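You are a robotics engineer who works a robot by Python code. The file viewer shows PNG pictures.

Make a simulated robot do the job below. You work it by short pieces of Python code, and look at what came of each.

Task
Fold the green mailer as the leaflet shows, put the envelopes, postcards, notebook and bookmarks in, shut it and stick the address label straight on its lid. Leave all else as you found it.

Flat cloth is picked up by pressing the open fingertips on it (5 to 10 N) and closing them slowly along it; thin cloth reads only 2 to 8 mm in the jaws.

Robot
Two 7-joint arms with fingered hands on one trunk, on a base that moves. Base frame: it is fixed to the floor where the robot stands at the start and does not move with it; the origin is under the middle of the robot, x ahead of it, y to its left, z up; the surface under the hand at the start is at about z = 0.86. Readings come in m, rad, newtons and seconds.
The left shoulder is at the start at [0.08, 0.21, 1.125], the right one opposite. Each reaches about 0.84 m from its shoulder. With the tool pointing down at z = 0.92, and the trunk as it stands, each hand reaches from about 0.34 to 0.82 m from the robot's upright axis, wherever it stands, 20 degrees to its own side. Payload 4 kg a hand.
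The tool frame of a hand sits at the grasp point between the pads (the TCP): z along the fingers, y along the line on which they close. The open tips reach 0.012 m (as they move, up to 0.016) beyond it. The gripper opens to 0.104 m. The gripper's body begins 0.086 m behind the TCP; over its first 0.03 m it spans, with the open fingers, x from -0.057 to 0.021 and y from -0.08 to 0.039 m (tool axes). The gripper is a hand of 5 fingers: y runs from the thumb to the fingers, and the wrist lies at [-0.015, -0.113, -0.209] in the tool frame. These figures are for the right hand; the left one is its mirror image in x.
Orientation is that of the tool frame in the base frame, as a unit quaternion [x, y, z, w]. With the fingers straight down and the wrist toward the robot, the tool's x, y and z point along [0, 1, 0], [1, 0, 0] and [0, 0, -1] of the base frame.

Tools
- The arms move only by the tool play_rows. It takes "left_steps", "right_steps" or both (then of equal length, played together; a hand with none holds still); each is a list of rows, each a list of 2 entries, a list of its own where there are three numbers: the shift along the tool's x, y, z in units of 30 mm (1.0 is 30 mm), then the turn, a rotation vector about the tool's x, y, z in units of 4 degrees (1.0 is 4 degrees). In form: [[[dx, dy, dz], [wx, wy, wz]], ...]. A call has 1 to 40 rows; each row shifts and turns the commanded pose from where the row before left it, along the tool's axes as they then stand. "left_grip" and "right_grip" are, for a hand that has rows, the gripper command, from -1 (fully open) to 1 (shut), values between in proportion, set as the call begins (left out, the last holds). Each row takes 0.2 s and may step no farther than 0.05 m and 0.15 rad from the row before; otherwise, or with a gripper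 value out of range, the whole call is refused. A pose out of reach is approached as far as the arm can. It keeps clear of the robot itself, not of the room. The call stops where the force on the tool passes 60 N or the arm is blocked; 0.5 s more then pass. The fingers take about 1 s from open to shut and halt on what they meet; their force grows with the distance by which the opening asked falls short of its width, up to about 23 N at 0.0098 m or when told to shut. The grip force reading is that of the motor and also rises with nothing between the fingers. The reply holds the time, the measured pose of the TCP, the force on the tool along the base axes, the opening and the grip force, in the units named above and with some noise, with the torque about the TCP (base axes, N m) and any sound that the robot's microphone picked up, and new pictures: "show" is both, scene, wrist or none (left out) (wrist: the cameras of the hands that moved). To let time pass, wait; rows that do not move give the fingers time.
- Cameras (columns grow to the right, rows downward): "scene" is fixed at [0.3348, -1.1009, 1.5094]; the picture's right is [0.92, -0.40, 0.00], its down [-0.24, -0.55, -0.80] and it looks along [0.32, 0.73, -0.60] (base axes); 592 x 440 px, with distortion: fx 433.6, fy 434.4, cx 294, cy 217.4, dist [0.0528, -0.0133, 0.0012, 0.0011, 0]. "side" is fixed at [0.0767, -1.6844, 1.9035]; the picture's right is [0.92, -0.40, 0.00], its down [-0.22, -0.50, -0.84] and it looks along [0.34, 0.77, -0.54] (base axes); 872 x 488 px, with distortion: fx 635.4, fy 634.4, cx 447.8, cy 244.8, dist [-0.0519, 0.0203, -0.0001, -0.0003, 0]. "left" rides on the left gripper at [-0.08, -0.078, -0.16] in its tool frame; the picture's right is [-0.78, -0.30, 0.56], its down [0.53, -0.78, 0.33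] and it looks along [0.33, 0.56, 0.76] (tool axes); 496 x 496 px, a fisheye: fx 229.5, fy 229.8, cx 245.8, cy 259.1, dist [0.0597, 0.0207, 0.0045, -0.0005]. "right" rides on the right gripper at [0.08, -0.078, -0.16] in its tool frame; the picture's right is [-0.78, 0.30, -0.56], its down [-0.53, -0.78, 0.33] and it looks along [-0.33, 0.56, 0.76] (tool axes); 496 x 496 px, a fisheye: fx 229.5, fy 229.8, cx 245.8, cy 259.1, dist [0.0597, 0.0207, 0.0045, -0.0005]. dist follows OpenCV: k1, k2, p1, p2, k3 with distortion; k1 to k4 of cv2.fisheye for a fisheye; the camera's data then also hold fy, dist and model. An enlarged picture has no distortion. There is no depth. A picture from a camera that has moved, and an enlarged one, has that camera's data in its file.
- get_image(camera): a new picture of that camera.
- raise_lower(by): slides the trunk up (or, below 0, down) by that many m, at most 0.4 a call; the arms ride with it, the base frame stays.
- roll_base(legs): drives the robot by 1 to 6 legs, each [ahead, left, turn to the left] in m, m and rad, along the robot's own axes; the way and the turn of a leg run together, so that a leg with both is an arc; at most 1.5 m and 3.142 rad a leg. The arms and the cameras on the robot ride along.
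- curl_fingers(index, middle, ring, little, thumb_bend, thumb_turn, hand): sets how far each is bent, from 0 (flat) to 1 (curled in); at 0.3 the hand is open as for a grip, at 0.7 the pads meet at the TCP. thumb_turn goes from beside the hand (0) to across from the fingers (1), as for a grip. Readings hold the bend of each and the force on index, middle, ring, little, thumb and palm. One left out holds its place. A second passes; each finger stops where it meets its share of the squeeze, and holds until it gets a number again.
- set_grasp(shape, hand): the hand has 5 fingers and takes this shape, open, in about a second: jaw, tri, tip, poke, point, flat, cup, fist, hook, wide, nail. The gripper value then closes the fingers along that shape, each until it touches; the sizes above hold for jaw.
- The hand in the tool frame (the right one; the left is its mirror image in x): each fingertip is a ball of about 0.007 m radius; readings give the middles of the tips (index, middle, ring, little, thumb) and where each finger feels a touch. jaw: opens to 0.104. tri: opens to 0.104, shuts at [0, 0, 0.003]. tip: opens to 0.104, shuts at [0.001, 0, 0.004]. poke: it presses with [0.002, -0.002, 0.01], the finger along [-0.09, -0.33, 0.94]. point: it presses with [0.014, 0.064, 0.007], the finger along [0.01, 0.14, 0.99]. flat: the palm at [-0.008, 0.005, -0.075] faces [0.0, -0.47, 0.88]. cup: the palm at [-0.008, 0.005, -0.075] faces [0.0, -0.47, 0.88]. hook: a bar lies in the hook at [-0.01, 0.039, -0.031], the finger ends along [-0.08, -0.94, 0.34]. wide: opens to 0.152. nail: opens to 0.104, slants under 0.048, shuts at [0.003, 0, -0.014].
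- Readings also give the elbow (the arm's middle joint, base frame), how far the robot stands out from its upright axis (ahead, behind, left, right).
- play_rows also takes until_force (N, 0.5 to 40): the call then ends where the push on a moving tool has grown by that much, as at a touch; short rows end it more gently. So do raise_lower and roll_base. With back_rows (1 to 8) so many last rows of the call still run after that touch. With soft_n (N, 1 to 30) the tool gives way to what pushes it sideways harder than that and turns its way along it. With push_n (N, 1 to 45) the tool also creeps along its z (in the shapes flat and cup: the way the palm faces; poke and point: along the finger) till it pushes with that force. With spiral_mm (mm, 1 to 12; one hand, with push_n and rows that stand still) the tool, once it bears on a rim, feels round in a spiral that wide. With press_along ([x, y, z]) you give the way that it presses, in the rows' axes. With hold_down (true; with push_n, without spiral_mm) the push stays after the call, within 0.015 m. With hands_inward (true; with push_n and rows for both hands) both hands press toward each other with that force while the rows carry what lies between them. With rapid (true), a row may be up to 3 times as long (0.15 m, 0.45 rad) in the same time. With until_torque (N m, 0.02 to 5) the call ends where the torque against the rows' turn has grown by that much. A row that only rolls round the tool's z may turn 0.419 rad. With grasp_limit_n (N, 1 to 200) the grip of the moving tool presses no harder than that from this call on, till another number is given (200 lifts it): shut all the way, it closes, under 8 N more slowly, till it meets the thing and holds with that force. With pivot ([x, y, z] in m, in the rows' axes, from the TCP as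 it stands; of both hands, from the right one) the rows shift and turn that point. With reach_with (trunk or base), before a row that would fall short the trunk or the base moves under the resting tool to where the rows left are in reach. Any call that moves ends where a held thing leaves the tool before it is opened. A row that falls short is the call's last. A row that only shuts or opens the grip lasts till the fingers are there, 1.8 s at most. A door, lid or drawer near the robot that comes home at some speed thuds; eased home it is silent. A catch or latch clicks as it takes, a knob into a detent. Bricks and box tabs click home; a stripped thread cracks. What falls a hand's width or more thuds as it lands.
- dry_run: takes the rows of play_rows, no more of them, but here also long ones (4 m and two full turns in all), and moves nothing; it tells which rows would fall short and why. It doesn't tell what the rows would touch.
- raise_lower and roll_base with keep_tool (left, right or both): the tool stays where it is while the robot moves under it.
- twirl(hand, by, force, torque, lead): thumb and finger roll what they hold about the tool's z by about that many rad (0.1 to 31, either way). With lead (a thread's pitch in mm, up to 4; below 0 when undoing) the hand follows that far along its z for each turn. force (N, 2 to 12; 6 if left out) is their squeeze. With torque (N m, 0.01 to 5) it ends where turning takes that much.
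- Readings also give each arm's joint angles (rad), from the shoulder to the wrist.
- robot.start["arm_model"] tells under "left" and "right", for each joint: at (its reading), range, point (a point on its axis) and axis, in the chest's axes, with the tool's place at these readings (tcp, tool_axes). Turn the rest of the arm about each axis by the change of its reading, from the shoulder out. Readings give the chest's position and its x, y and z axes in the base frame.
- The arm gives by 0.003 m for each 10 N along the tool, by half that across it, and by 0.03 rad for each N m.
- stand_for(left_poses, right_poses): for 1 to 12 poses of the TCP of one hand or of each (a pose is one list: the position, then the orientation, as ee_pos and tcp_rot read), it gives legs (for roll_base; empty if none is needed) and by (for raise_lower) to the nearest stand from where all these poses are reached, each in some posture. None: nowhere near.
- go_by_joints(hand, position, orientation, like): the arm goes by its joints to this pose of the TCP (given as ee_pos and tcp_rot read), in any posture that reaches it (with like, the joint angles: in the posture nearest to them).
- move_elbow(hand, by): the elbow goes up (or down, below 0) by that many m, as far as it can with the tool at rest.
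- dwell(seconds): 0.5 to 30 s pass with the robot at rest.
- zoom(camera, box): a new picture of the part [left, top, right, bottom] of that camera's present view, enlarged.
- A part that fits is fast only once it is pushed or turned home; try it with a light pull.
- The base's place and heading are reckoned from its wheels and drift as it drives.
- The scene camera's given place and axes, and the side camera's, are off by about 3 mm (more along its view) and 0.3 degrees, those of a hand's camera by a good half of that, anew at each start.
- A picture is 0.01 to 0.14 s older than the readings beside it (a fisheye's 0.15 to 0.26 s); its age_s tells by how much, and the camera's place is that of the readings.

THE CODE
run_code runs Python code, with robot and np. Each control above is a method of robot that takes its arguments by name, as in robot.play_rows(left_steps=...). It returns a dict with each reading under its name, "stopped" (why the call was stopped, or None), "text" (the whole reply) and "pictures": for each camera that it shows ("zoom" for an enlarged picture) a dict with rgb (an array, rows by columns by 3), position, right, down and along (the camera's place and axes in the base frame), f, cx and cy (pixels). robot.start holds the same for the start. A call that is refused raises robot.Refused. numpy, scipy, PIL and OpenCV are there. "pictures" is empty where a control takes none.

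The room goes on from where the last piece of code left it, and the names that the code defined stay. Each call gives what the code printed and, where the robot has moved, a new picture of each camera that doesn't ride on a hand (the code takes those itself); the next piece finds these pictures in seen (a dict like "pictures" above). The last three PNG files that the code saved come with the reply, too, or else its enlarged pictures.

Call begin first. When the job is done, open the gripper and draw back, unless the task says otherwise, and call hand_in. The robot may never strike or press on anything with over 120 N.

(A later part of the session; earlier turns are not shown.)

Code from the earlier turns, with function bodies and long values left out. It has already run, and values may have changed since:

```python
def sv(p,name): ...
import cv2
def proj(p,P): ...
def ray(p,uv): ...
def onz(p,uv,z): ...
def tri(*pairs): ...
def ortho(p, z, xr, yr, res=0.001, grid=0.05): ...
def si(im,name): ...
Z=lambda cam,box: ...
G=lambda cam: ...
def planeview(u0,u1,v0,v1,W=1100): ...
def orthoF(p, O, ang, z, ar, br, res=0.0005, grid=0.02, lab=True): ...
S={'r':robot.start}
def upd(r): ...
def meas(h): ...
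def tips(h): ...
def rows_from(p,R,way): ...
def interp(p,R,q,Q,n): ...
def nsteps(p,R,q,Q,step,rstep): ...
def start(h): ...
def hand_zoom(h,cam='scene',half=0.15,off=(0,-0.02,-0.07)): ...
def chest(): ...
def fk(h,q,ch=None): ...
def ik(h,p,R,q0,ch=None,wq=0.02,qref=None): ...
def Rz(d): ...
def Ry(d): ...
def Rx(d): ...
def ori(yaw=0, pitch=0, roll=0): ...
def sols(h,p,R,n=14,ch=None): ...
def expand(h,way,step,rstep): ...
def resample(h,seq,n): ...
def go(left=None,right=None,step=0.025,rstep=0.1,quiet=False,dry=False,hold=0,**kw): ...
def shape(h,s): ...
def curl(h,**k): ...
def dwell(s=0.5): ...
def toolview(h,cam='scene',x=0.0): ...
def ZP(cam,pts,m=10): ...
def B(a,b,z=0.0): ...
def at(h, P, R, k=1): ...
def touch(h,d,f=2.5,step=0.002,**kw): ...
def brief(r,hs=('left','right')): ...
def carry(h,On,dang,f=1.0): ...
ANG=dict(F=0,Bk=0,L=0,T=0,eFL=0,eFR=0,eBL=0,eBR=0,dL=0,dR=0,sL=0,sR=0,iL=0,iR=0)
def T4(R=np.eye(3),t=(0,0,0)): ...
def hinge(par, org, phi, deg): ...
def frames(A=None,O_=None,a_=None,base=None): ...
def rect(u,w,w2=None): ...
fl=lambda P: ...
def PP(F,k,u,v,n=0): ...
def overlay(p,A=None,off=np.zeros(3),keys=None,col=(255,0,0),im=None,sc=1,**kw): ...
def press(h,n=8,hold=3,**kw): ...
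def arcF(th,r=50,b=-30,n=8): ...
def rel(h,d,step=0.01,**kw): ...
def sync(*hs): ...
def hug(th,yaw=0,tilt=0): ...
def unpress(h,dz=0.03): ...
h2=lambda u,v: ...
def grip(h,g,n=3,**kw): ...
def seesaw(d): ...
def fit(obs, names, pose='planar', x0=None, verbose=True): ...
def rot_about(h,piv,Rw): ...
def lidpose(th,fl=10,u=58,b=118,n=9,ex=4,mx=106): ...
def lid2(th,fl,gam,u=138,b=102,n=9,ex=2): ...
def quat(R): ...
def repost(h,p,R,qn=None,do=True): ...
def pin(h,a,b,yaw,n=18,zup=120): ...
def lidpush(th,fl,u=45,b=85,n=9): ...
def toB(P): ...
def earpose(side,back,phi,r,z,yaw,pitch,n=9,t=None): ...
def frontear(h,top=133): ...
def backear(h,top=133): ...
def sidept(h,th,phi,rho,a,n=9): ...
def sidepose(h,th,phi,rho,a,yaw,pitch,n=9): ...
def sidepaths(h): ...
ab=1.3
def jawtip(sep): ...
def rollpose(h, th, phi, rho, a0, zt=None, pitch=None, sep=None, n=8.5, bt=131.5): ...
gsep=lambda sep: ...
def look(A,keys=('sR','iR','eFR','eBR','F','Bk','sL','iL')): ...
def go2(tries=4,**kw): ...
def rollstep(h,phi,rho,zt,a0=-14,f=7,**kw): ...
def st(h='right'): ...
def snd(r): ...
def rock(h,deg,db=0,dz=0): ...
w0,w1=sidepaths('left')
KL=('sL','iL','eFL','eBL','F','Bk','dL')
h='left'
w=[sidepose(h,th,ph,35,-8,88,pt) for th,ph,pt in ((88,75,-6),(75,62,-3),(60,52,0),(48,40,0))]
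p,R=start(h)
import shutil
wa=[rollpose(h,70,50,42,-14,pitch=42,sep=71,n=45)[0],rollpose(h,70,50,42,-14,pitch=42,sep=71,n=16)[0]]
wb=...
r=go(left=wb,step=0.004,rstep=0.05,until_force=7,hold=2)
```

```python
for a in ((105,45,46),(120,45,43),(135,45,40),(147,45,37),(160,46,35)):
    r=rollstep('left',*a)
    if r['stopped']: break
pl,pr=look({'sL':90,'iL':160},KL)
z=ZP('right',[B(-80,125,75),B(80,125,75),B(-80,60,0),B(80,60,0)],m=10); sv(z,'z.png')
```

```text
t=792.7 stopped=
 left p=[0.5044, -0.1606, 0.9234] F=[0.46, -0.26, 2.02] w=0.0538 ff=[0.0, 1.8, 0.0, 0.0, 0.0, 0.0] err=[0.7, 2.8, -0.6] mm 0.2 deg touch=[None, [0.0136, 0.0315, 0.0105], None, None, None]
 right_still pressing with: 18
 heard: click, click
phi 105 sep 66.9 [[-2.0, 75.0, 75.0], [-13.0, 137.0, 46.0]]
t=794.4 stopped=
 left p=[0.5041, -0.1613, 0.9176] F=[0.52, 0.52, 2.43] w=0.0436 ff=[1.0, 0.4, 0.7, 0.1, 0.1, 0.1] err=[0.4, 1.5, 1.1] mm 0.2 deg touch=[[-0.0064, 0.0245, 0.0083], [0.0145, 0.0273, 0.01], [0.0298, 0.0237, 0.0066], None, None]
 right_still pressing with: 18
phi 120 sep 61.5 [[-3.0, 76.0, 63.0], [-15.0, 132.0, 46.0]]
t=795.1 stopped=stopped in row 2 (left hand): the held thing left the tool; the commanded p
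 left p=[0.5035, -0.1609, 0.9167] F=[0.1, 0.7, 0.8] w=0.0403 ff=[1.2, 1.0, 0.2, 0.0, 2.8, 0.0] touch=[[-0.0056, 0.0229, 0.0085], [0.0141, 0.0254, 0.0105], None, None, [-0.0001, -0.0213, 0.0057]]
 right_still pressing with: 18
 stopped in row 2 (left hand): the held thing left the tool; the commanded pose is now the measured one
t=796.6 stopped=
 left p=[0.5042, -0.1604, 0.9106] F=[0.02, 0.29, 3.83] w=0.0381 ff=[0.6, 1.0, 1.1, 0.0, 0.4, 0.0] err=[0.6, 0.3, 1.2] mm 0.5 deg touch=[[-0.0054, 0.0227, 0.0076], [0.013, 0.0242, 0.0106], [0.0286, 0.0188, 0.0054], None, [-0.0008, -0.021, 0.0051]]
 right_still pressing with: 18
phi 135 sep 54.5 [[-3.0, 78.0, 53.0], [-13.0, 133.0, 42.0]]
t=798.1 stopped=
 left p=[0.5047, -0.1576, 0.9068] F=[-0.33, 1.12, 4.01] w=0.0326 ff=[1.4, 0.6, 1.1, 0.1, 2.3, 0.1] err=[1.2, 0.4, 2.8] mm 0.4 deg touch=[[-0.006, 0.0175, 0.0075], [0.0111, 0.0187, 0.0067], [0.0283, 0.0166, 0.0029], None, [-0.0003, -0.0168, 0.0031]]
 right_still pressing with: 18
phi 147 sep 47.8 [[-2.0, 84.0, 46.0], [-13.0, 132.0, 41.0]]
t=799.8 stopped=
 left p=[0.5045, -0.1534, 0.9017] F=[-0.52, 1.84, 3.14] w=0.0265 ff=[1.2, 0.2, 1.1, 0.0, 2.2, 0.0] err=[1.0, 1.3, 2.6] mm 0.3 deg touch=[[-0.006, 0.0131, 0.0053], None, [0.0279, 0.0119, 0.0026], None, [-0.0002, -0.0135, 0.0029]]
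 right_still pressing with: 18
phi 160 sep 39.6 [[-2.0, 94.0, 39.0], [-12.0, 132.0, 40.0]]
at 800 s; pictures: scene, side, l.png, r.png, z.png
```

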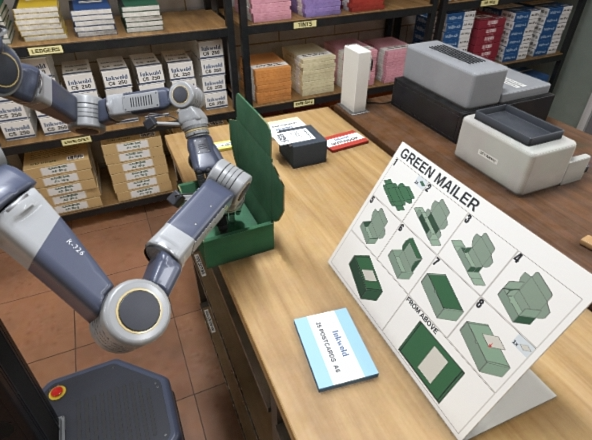

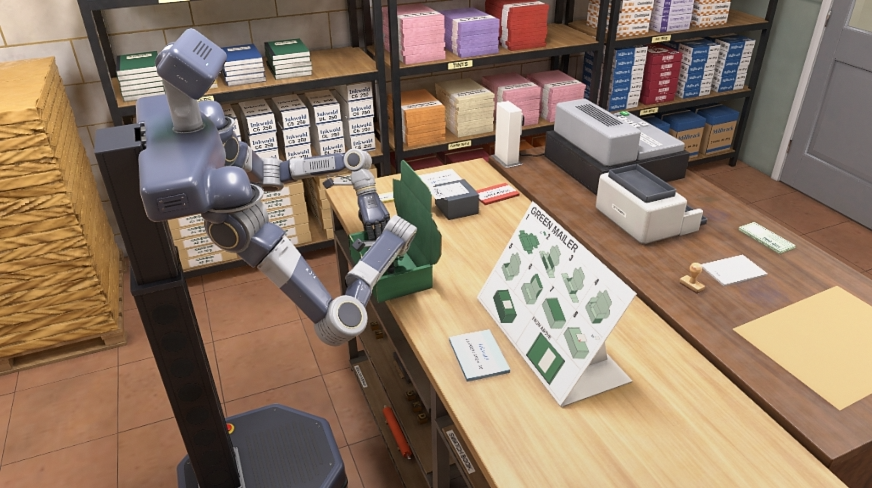

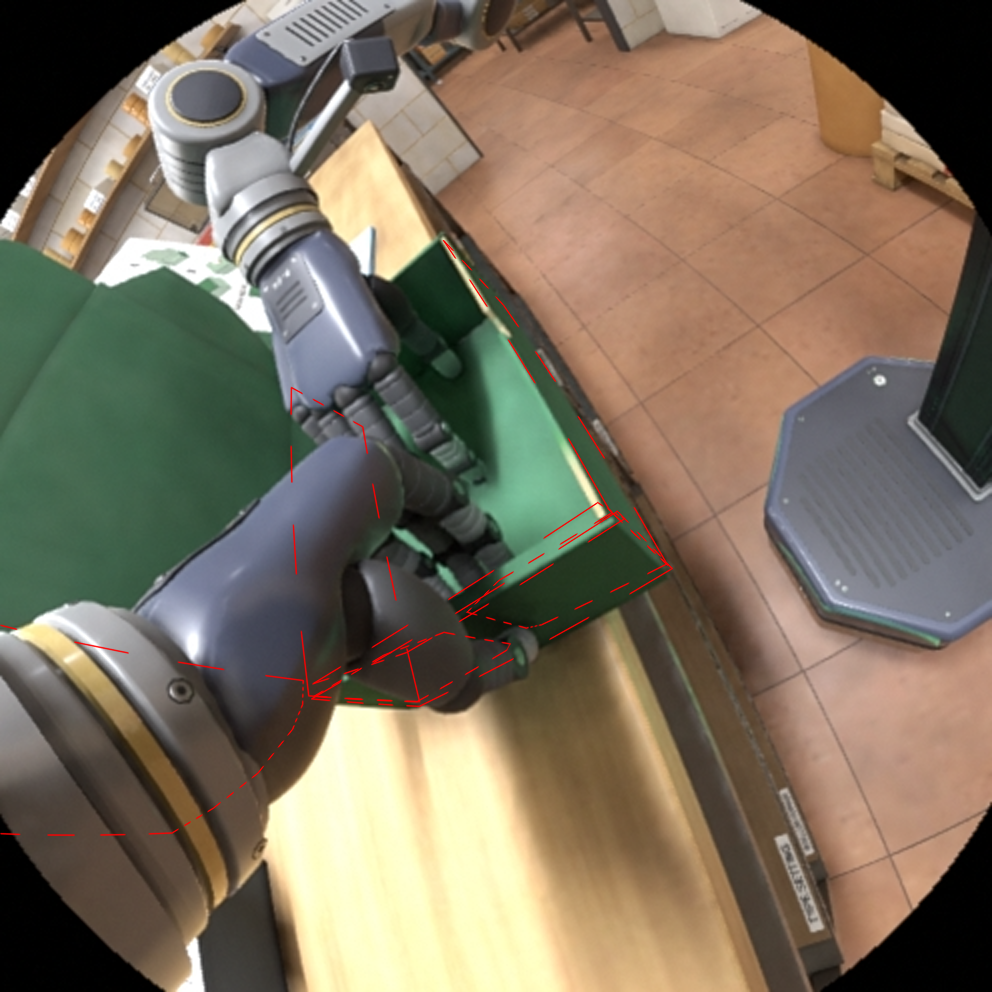

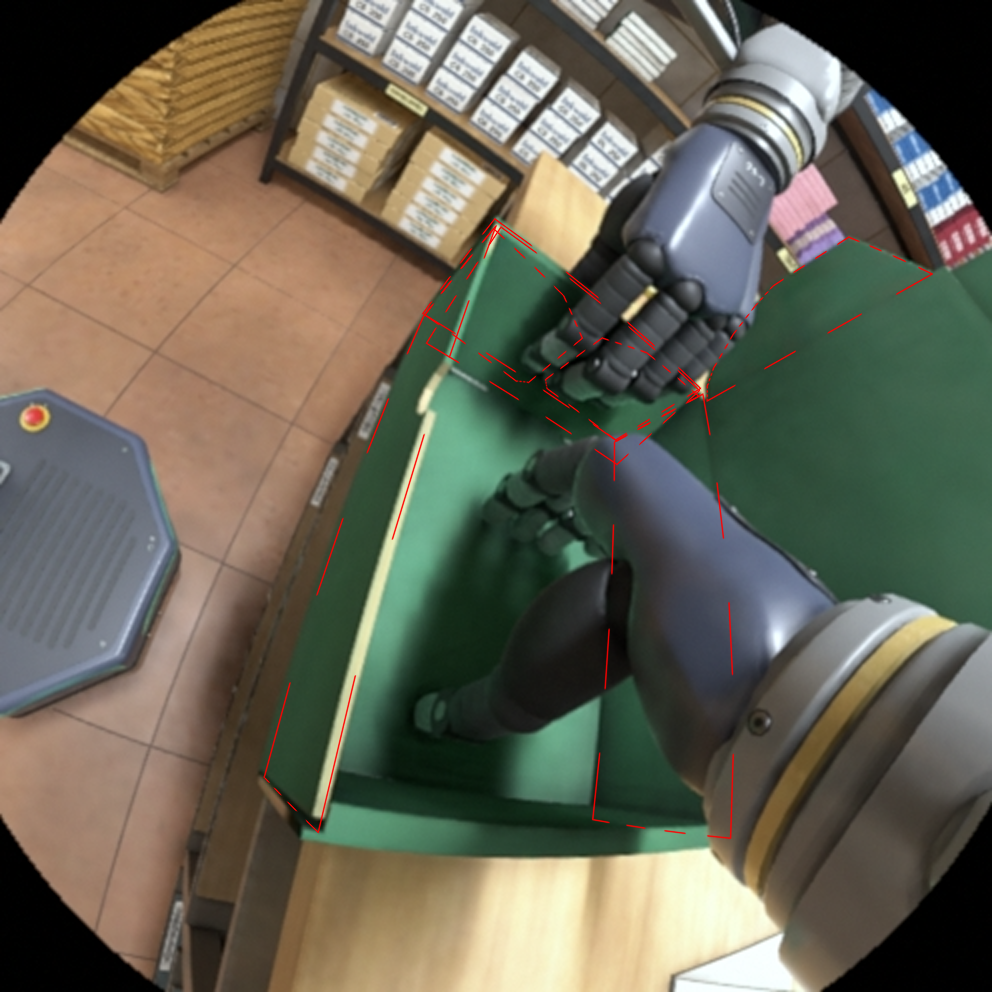

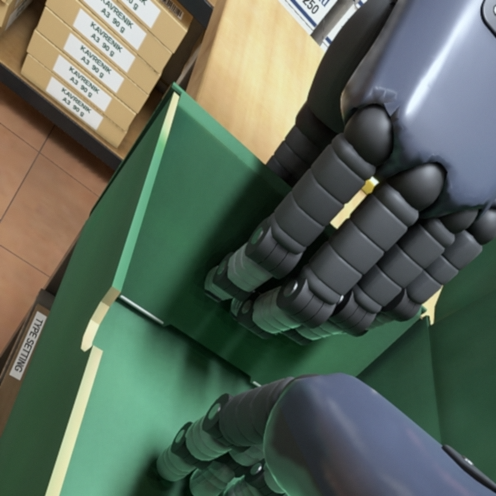

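```python
h='left'
ps,sep,pt=rollpose(h,90,165,46,-14,36); R=ori(ab-90,-2)
r=go2(left=(B(-14,113.5,38),R),left_grip=gsep(35),step=0.003,rstep=0.04,hold=2,until_force=7); snd(r)
for i in range(6):
    r=rock(h,2.5,db=1.0,dz=0.3 if i<3 else -0.3); c=snd(r); r=dwell(0.5); c+=snd(r); brief(r,[h])
    if c or r['left_width']<0.0095: break
z=ZP('right',[B(-60,125,10),B(60,125,10),B(-60,90,0),B(60,90,0)],m=8); sv(z,'z.png')
```

```text
t=800.9 stopped=
 left p=[0.5044, -0.1528, 0.8996] F=[0.2, -0.5, 3.2] w=0.0210 ff=[3.3, 1.5, 0.8, 0.1, 3.8, 0.0] err=[1.0, 0.0, 1.6] mm 0.5 deg touch=[[-0.0062, 0.0123, 0.0057], [0.0113, 0.0124, 0.0063], [0.0282, 0.0117, 0.0019], None, [-0.0004, -0.0107, 0.0021]]
 right_still pressing with: 18
t=802.5 stopped=
 left p=[0.5038, -0.1509, 0.9007] F=[-0.03, 0.44, 1.14] w=0.0194 ff=[10.4, 4.6, 2.3, 0.0, 18.7, 0.0] err=[0.4, 0.9, 2.0] mm 0.3 deg touch=[[-0.0062, 0.0122, 0.0058], [0.0104, 0.0114, 0.0046], [0.028, 0.0114, 0.0008], None, [0.0001, -0.0104, 0.0026]]
 right_still pressing with: 18
t=804.0 stopped=
 left p=[0.5036, -0.1491, 0.8993] F=[1.92, 0.58, 0.99] w=0.0182 ff=[9.5, 4.4, 2.7, 0.0, 18.8, 0.0] err=[0.2, 1.6, -0.1] mm 0.2 deg touch=[[-0.0057, 0.0124, 0.0049], [0.0109, 0.0128, 0.0051], [0.0275, 0.0112, 0.0009], None, [-0.0002, -0.0096, 0.0024]]
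 right_still pressing with: 18
t=805.5 stopped=
 left p=[0.5041, -0.149, 0.9008] F=[0.81, 0.98, 0.93] w=0.0178 ff=[8.9, 4.4, 2.1, 0.1, 18.3, 0.0] err=[0.7, 0.6, 0.7] mm 0.4 deg touch=[[-0.0065, 0.0108, 0.0039], [0.0111, 0.0113, 0.0035], [0.0282, 0.0113, 0.0008], None, [0.0, -0.0084, 0.0022]]
 right_still pressing with: 18
t=807.4 stopped=
 left p=[0.5034, -0.1482, 0.9004] F=[1.14, 0.1, -0.18] w=0.0174 ff=[8.4, 4.1, 2.0, 0.5, 16.2, 0.0] err=[0.1, 0.2, 0.3] mm 0.5 deg touch=[[-0.0061, 0.0096, 0.0039], [0.0113, 0.0104, 0.0036], [0.027, 0.0104, -0.0005], [0.0431, 0.0091, -0.0114], [0.0007, -0.0074, 0.0018]]
 right_still pressing with: 18
t=809.0 stopped=
 left p=[0.5036, -0.1466, 0.9006] F=[1.21, -1.76, -0.31] w=0.0139 ff=[8.8, 4.4, 2.2, 2.8, 17.1, 0.0] err=[0.3, 0.7, 0.4] mm 0.5 deg touch=[[-0.0061, 0.0082, 0.0026], [0.0113, 0.0083, 0.0026], [0.0268, 0.0088, -0.0007], [0.0424, 0.0092, -0.012], [0.0004, -0.0059, 0.0032]]
 right_still pressing with: 18
t=810.3 stopped=
 left p=[0.5034, -0.146, 0.9002] F=[1.33, -2.74, 0.02] w=0.0138 ff=[8.6, 3.9, 2.6, 3.4, 16.2, 0.0] err=[0.1, 0.1, -0.1] mm 0.8 deg touch=[[-0.0053, 0.0083, 0.0027], [0.0107, 0.0073, 0.0019], [0.027, 0.0083, -0.0007], [0.0428, 0.01, -0.0131], [-0.0003, -0.0051, 0.003]]
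 right_still pressing with: 18
at 810 s; pictures: scene, side, z.png
```

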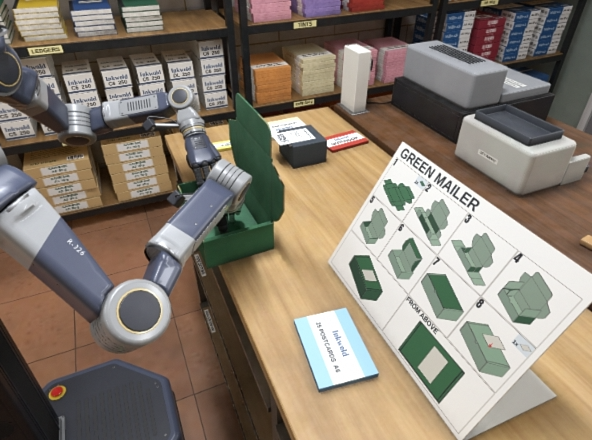

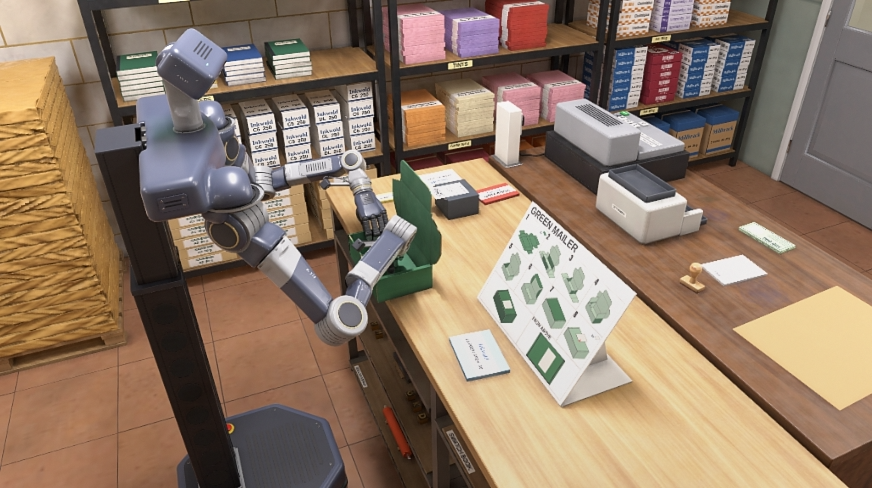

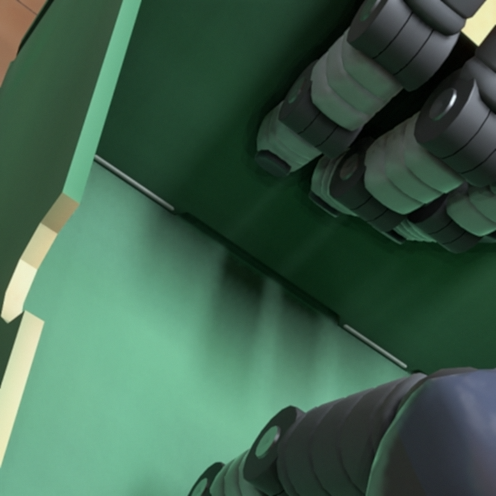

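```python
for i in range(4):
    r=rock(h,2.5,db=0.6,dz=-0.4); c=snd(r); r=dwell(0.5); c+=snd(r); brief(r,[h])
    if c or r['left_width']<0.0098: break
z=ZP('right',[B(-60,125,10),B(60,125,10),B(-60,90,0),B(60,90,0)],m=8); sv(z,'z.png')
z=ZP('right',[B(-60,-125,10),B(60,-125,10),B(-60,-100,0),B(60,-100,0)],m=8); sv(z,'z2.png')
```

```text
t=811.9 stopped=
 left p=[0.5026, -0.1439, 0.9011] F=[-0.29, -1.41, -0.22] w=0.0108 ff=[9.1, 4.0, 2.6, 3.6, 17.9, 0.1] err=[-0.7, 1.4, 0.9] mm 0.6 deg touch=[[-0.0059, 0.0055, 0.0015], [0.0108, 0.0061, 0.0009], [0.0282, 0.0075, -0.0031], [0.0433, 0.0102, -0.0139], [-0.0004, -0.0041, 0.0026]]
 right_still pressing with: 18
t=813.4 stopped=
 left p=[0.5025, -0.1437, 0.9011] F=[0.26, -3.34, -0.11] w=0.0107 ff=[9.5, 4.1, 2.9, 5.6, 18.8, 0.0] err=[-0.7, 0.8, 0.9] mm 0.9 deg touch=[[-0.0063, 0.0054, 0.0023], [0.0109, 0.0062, 0.001], [0.0279, 0.007, -0.003], [0.0427, 0.0099, -0.0126], [-0.0002, -0.004, 0.0028]]
 right_still pressing with: 18
t=814.9 stopped=
 left p=[0.5023, -0.1435, 0.9013] F=[-0.54, -4.98, -0.12] w=0.0093 ff=[9.6, 4.2, 3.0, 8.0, 19.8, 0.0] err=[-0.9, 0.2, 1.2] mm 1.1 deg touch=[[-0.0061, 0.0059, 0.0014], [0.0107, 0.0068, 0.0015], [0.0278, 0.0071, -0.0025], [0.0435, 0.0107, -0.0135], [0.0003, -0.0052, 0.0035]]
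 right_still pressing with: 18
at 815 s; pictures: scene, side, z.png, z2.png
```

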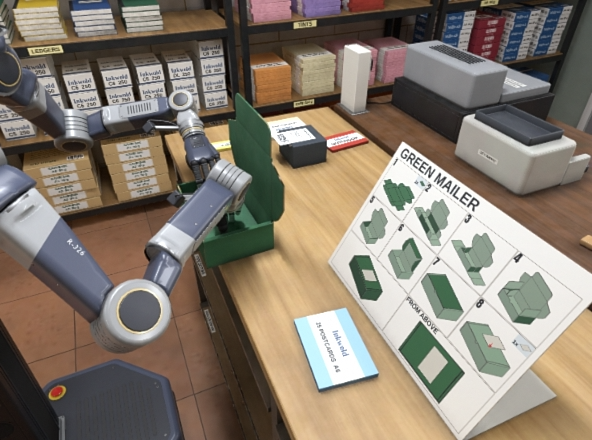

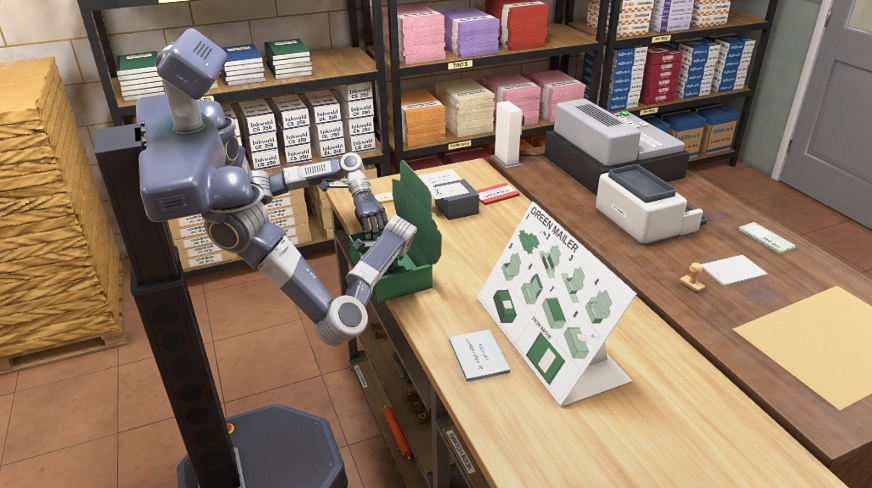

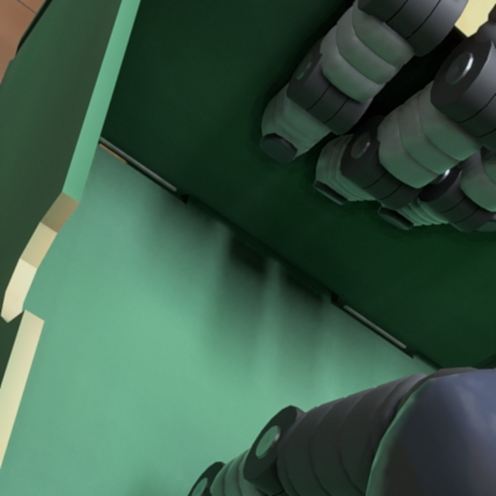

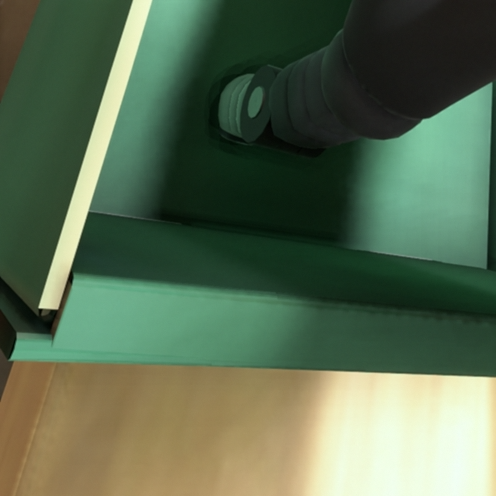

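```python
for i in range(3):
    r=rock(h,-4,db=-0.5,dz=-0.3); c=snd(r)
brief(r,[h])
r=grip(h,1,n=4,grasp_limit_n=8); snd(r)
for i in range(4):
    r=rock(h,-3.5,db=-0.3,dz=-0.6); c=snd(r); brief(r,[h])
r=grip(h,1,n=5,grasp_limit_n=4); snd(r)
z=ZP('right',[B(-60,125,10),B(60,125,10),B(-60,90,0),B(60,90,0)],m=8); sv(z,'z.png')
```

```text
t=818.3 stopped=
 left p=[0.5034, -0.1444, 0.9011] F=[-2.3, -2.0, 2.7] w=0.0083 ff=[9.4, 4.5, 1.5, 3.3, 17.0, 0.1] err=[0.1, 1.7, 3.6] mm 0.4 deg touch=[[-0.0068, 0.0048, 0.0016], [0.0101, 0.0041, 0.0012], [0.027, 0.0063, -0.0019], [0.0435, 0.0075, -0.0127], [-0.0004, -0.0054, 0.0025]]
 right_still pressing with: 18
t=819.6 stopped=
 left p=[0.5035, -0.1443, 0.901] F=[-1.81, -1.7, 3.71] w=0.0092 ff=[2.7, 1.0, 0.8, 3.2, 6.3, 0.1] err=[0.2, 1.8, 3.5] mm 0.3 deg touch=[[-0.0062, 0.005, 0.0022], [0.0115, 0.0051, 0.0025], [0.0272, 0.0062, -0.0023], [0.0423, 0.0074, -0.0133], [0.0004, -0.0051, 0.0028]]
 right_still pressing with: 18
SOUND ['heard: click, click']
SOUND ['heard: click, click']
t=820.7 stopped=
 left p=[0.5035, -0.146, 0.8996] F=[-2.2, -1.6, 4.8] w=0.0099 ff=[3.5, 1.2, 0.5, 1.8, 6.2, 0.0] err=[0.2, 0.6, 3.2] mm 0.3 deg touch=[[-0.0065, 0.0053, 0.0027], [0.0111, 0.0049, 0.0032], [0.0278, 0.0047, -0.0013], [0.0432, 0.0055, -0.0123], [0.0004, -0.0047, 0.0034]]
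 right_still pressing with: 18
 heard: click, click
t=821.8 stopped=
 left p=[0.5037, -0.1462, 0.8991] F=[-2.6, -0.7, 6.7] w=0.0094 ff=[3.3, 1.4, 0.6, 1.3, 6.0, 0.0] err=[0.4, 0.8, 3.8] mm 0.4 deg touch=[[-0.0057, 0.0052, 0.003], [0.0115, 0.0046, 0.0036], [0.0269, 0.0045, -0.001], [0.0428, 0.0051, -0.0128], [0.0004, -0.0053, 0.0031]]
 right_still pressing with: 18
t=823.0 stopped=
 left p=[0.5036, -0.1464, 0.8984] F=[-1.7, 0.2, 5.7] w=0.0085 ff=[3.7, 1.3, 0.2, 0.8, 6.2, 0.0] err=[0.3, 1.0, 4.3] mm 0.7 deg touch=[[-0.0063, 0.0048, 0.0032], [0.0104, 0.0046, 0.0027], None, [0.0441, 0.0046, -0.0124], [-0.0006, -0.0053, 0.0029]]
 right_still pressing with: 18
t=824.1 stopped=
 left p=[0.5032, -0.1462, 0.8978] F=[-0.3, 0.6, 6.2] w=0.0076 ff=[4.1, 1.2, 0.0, 0.6, 6.5, 0.0] err=[-0.1, 1.6, 4.9] mm 0.7 deg touch=[[-0.0063, 0.0048, 0.0044], [0.0105, 0.0038, 0.0026], None, [0.044, 0.0029, -0.0119], [0.0012, -0.0052, 0.002]]
 right_still pressing with: 18
t=825.6 stopped=
 left p=[0.5038, -0.1471, 0.8957] F=[-0.46, -0.2, 4.13] w=0.0090 ff=[2.2, 0.6, 0.0, 0.6, 2.7, 0.0] err=[0.5, 0.7, 2.8] mm 0.7 deg touch=[[-0.0065, 0.0036, 0.004], [0.0112, 0.0048, 0.0056], None, [0.0426, 0.003, -0.0122], [-0.0006, -0.0042, 0.0024]]
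 right_still pressing with: 18
at 826 s; pictures: scene, side, z.png
```

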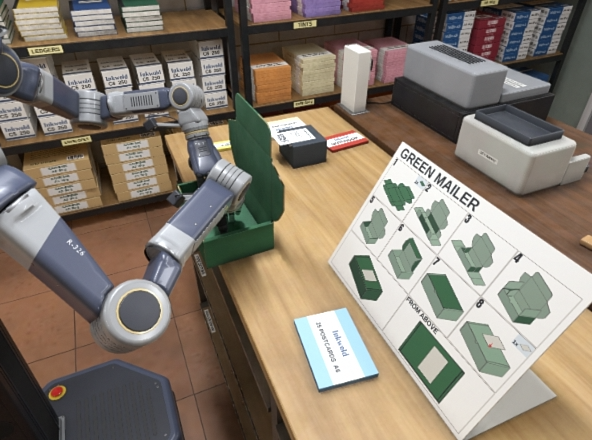

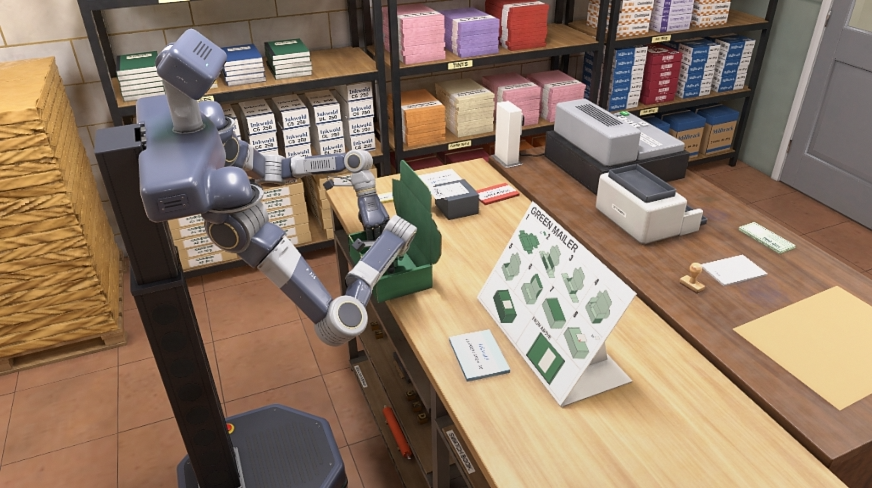

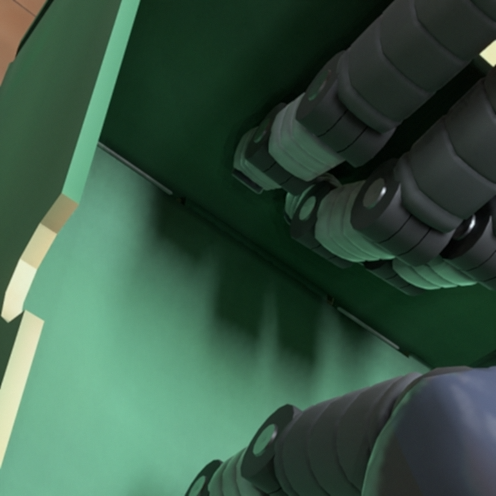

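```python
r=grip('left',gsep(50),n=4,grasp_limit_n=200); snd(r)
R=ori(ab-90,0)
r=go(left=[(B(-14,119,40),R),(B(-14,119,110),R)],step=0.008,until_force=4); snd(r)
ANG.update(sL=90,iL=180,eFL=90,eBL=90,F=90,Bk=90)
z=ZP('right',[B(-80,125,80),B(80,125,80),B(-80,90,0),B(80,90,0)],m=8); sv(z,'z.png')
z=ZP('left',[B(-80,-125,80),B(80,-125,80),B(-80,-90,0),B(80,-90,0)],m=8); sv(z,'z2.png')
z=ZP('left',[B(-80,125,80),B(-50,105,80),B(-80,125,40)],m=8); sv(z,'z3.png')
```

```text
t=828.1 stopped=
 left p=[0.5032, -0.1462, 0.8935] F=[0.1, -0.18, 0.39] w=0.0348 ff=[0.0, 0.1, 0.0, 0.1, 0.0, 0.0] err=[-0.1, 1.6, 0.6] mm 0.5 deg
 right_still pressing with: 18
t=831.6 stopped=
 left p=[0.5025, -0.146, 0.9701] F=[0.9, -0.1, 0.9] w=0.0348 ff=[0.1, 0.1, 0.0, 0.1, 0.1, 0.0] err=[-0.8, 1.3, 0.1] mm 0.4 deg
 right_still pressing with: 18
at 832 s; pictures: scene, side, z.png, z2.png, z3.png
```

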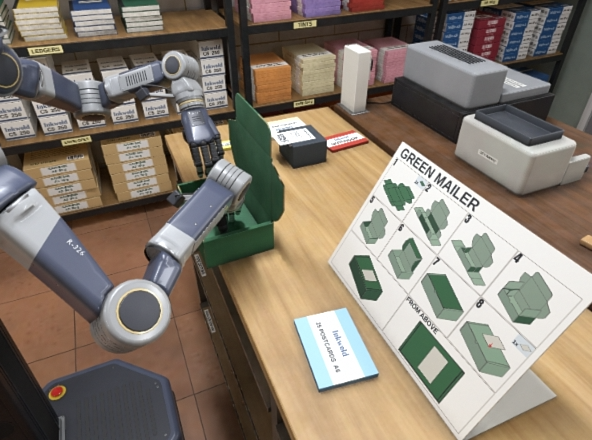

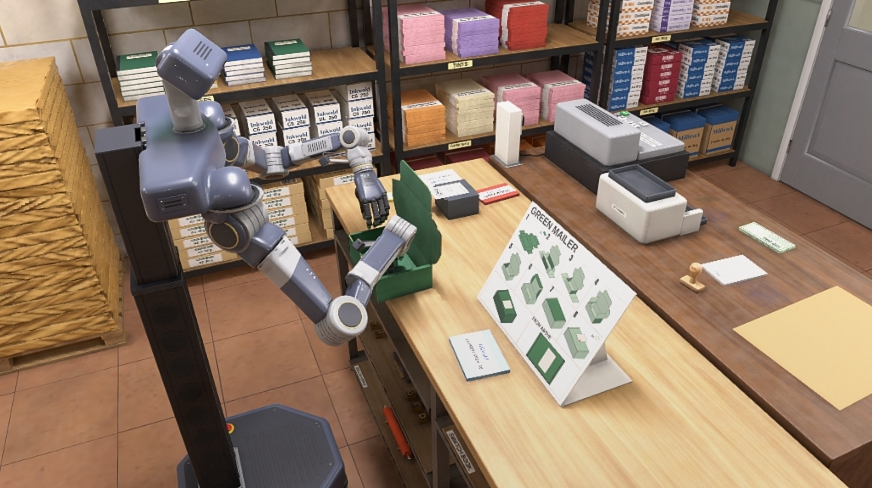

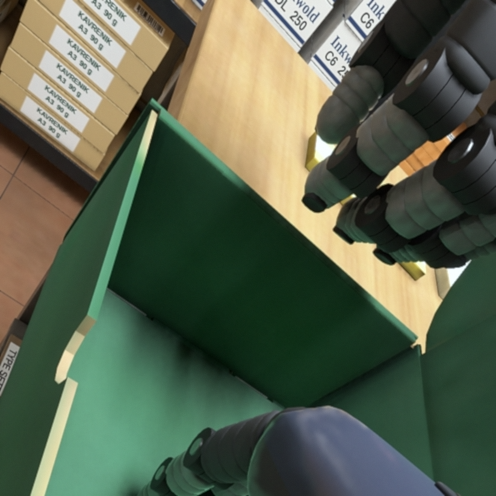

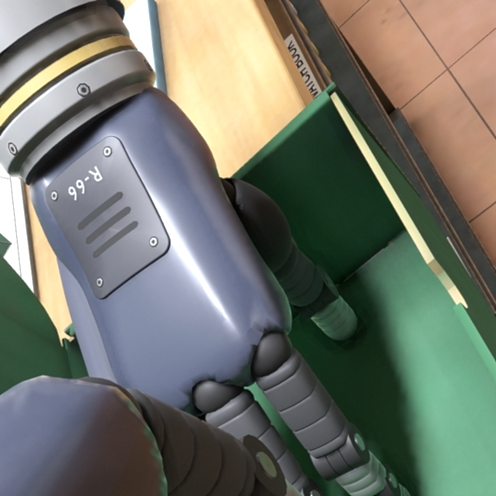

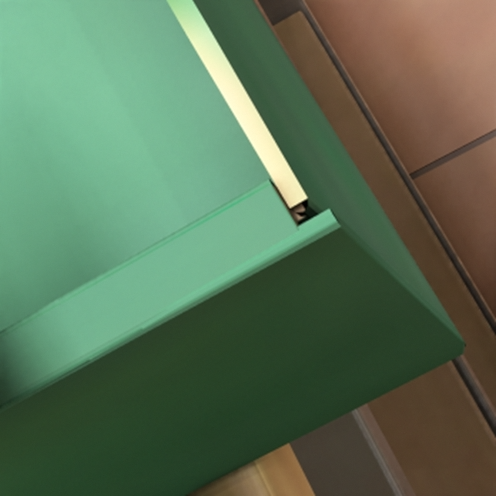

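```python
def topress(h,a,n=10):
    s=1 if h=='left' else -1
    R=ori(ab-s*90,0); sync(h)
    go(**{h:at(h,B(a,s*116.5,104),R,1)},step=0.01,quiet=True)
    r=go(**{h:at(h,B(a,s*116.5,78),R,1)},step=0.002,until_force=2,quiet=True); snd(r)
    z0=toB(tips(h)[1]); r=press(h,n,hold=8); snd(r); print(z0,toB(tips(h)[1]))
    sync(h); go(**{h:at(h,B(a,s*116.5,112),R,1)},step=0.006,quiet=True)
topress('left',0)
sync('right'); R=ori(ab+80,0.3)
go(right=[(B(-14,-36,30),R),(B(-16,-36,120),R)],step=0.01,until_force=5,quiet=True)
grip('right',gsep(50),n=3)
topress('right',0)
sync()
go(left=(B(-30,170,190),ori(ab-80,0)),right=(B(-30,-170,190),ori(ab+80,0)),quiet=True)
pl,pr=look(None)
```

```text
t=835.5 stopped=stopped in row 12 (left hand): the force on the tool changed by as much as 
 left p=[0.5069, -0.1249, 0.9495] F=[-0.3, 0.8, 0.4] w=0.0361 ff=[0.0, 0.5, 0.0, 0.1, 0.0, 0.0] touch=[None, [0.0063, 0.0229, 0.0116], None, None, None]
 right_still pressing with: 18
 stopped in row 12 (left hand): the force on the tool changed by as much as was asked; the commanded pose now lies on the row's line, as far along as the tool got
t=837.6 stopped=
 left p=[0.5072, -0.1264, 0.9484] F=[-0.34, -0.41, 8.91] w=0.0361 ff=[0.0, 11.6, 0.0, 0.0, 0.0, 0.1] touch=[None, [0.0067, 0.0226, 0.0109], None, None, None]
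 right_still pressing with: 18
[  1.  116.8  85.5] [  1.3 115.3  84.7]
t=845.7 stopped=
 right p=[0.5044, -0.3026, 0.9711] F=[0.01, 0.05, 0.09] w=0.0348 ff=[0.0, 0.0, 0.0, 0.0, 0.0, 0.0] err=[-0.4, -0.2, -8.9] mm 0.7 deg
t=850.9 stopped=stopped in row 11 (right hand): the force on the tool changed by as much as
 right p=[0.5134, -0.4086, 0.9483] F=[-0.4, -0.7, 0.9] w=0.0351 ff=[0.9, 0.0, 0.0, 0.0, 0.0, 0.0] touch=[[0.0097, 0.0259, 0.0125], None, None, None, None]
 stopped in row 11 (right hand): the force on the tool changed by as much as was asked; the commanded pose now lies on the row's line, as far along as the tool got
t=852.8 stopped=
 right p=[0.513, -0.4082, 0.948] F=[0.03, -0.18, 8.96] w=0.0355 ff=[10.9, 0.0, 0.1, 0.0, 0.0, 0.0] touch=[[0.0102, 0.0262, 0.0117], None, None, None, None]
[   0.7 -117.4   86.2] [   0.2 -116.9   86.1]
at 856 s; pictures: scene, side, l.png, r.png
```

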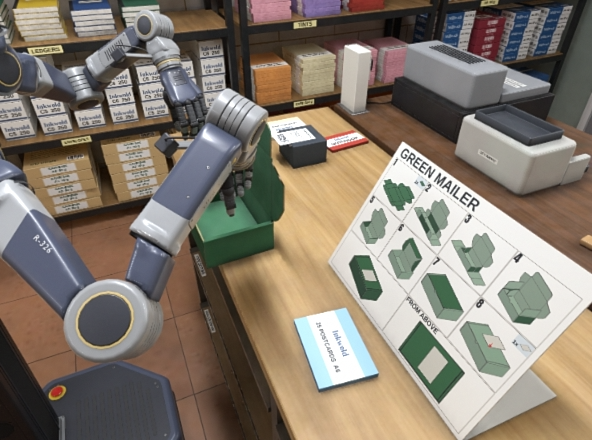

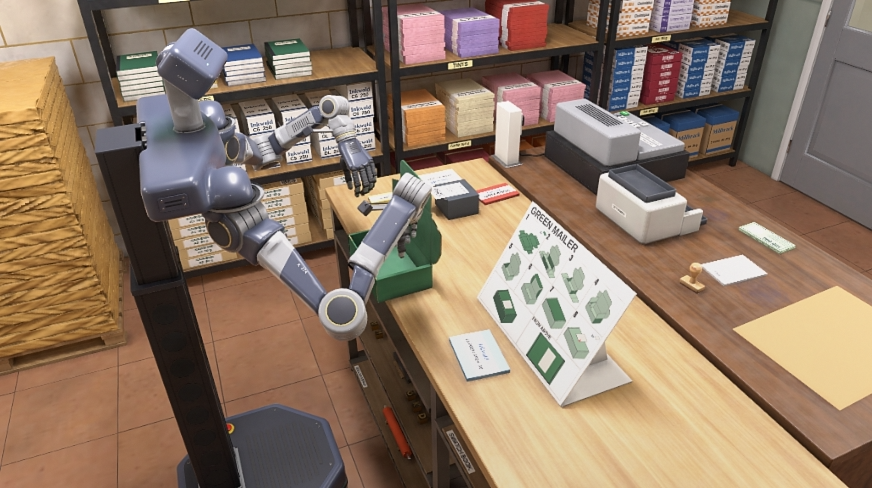

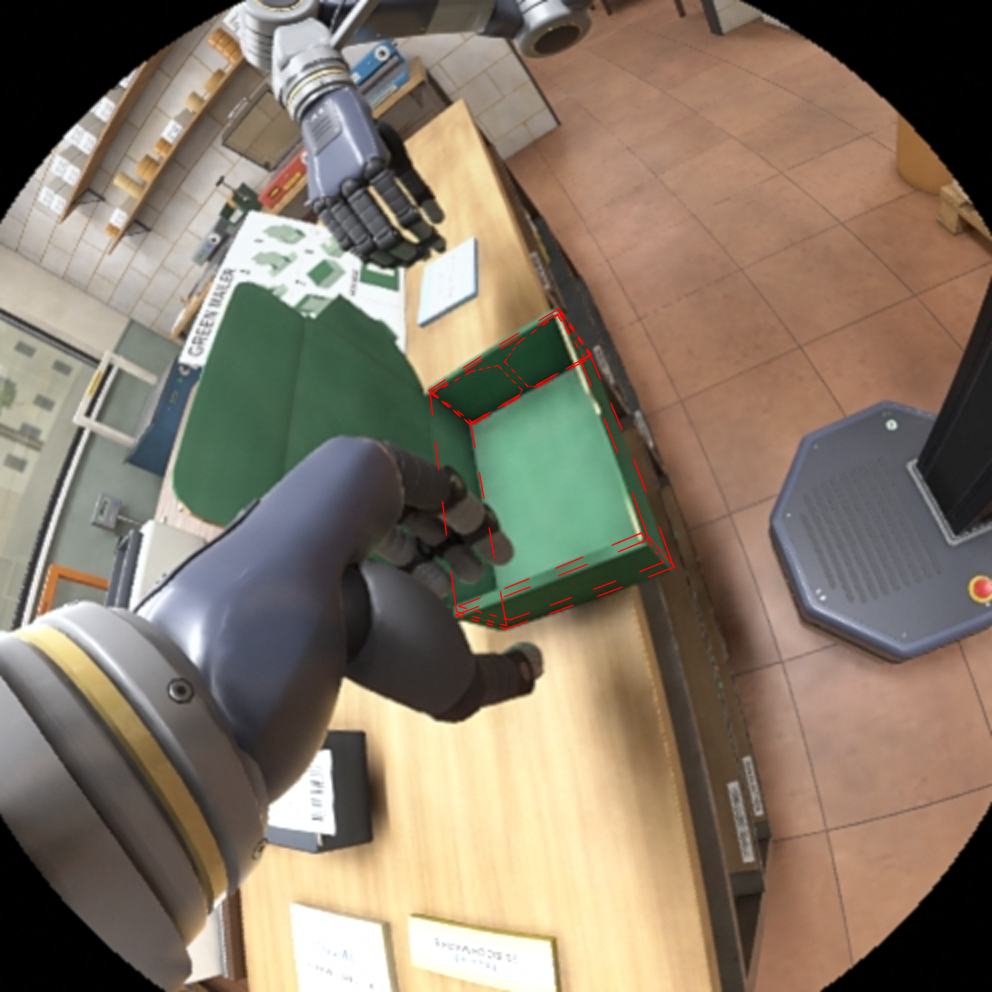

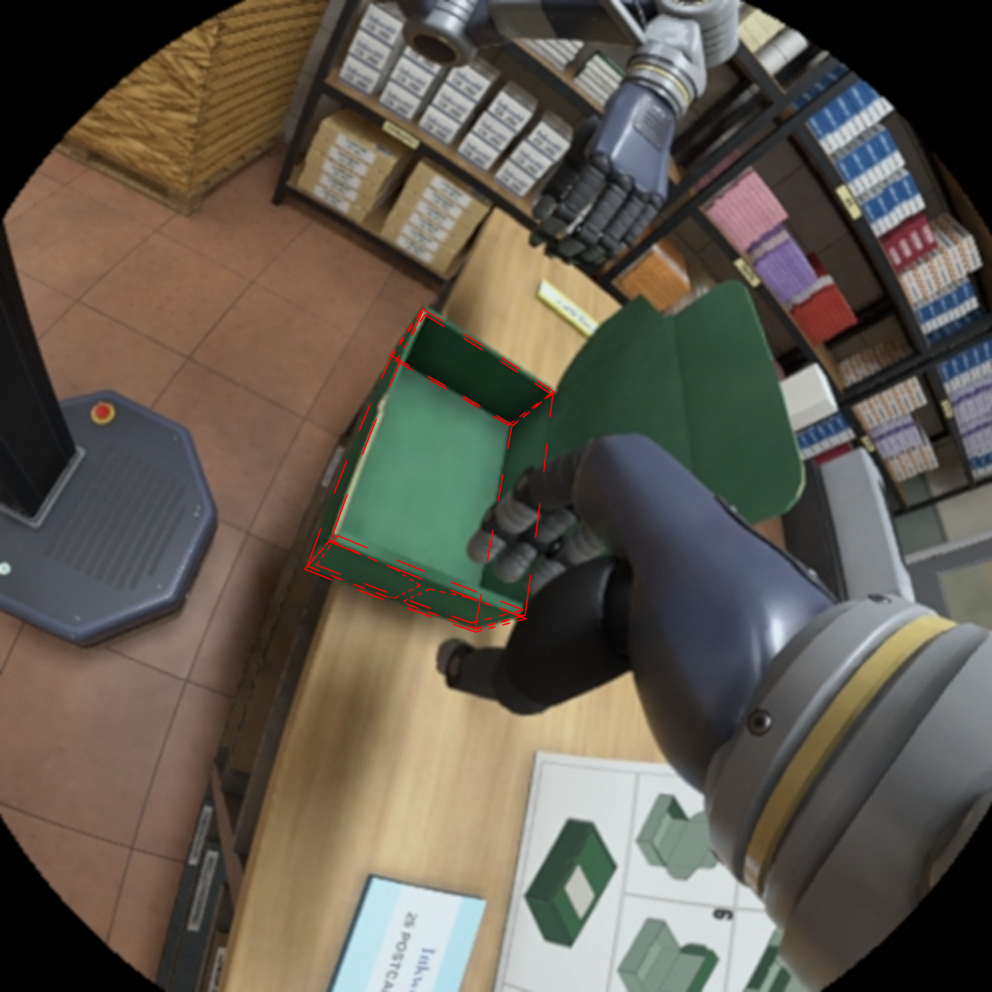

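```python
go(left=[(np.array([0.50,0.03,1.08]),ori(-40,0)),(np.array([0.66,0.16,1.05]),ori(0,0))],right=[(np.array([0.48,-0.55,1.08]),ori(50,0)),(np.array([0.50,-0.66,1.00]),ori(20,0))],hold=2)
print(S['r']['left_joint angles'],S['r']['right_joint angles'])
pL1=G('left'); pR1=G('right')
si(cv2.resize(pL1['rgb'],None,fx=2,fy=2,interpolation=cv2.INTER_CUBIC),'l.png'); si(cv2.resize(pR1['rgb'],None,fx=2,fy=2,interpolation=cv2.INTER_CUBIC),'r.png')
```

```text
t=859.5 stopped=
 left p=[0.6595, 0.161, 1.0492] F=[0.42, 0.21, 0.09] w=0.0359 ff=[0.0, 0.0, 0.0, 0.0, 0.1, 0.1] err=[-0.5, 1.0, -0.8] mm 0.2 deg
 right p=[0.5017, -0.6588, 0.9995] F=[-0.08, -0.17, -0.14] w=0.0341 ff=[0.1, 0.0, 0.0, 0.1, 0.1, 0.0] err=[1.7, 1.2, -0.5] mm 0.2 deg
[1.0, 1.272, -0.984, 1.21, 1.037, -1.326, 0.01] [1.452, 0.962, -1.045, 1.724, 1.199, -1.484, -0.363]
at 860 s; pictures: scene, side, l.png, r.png
```

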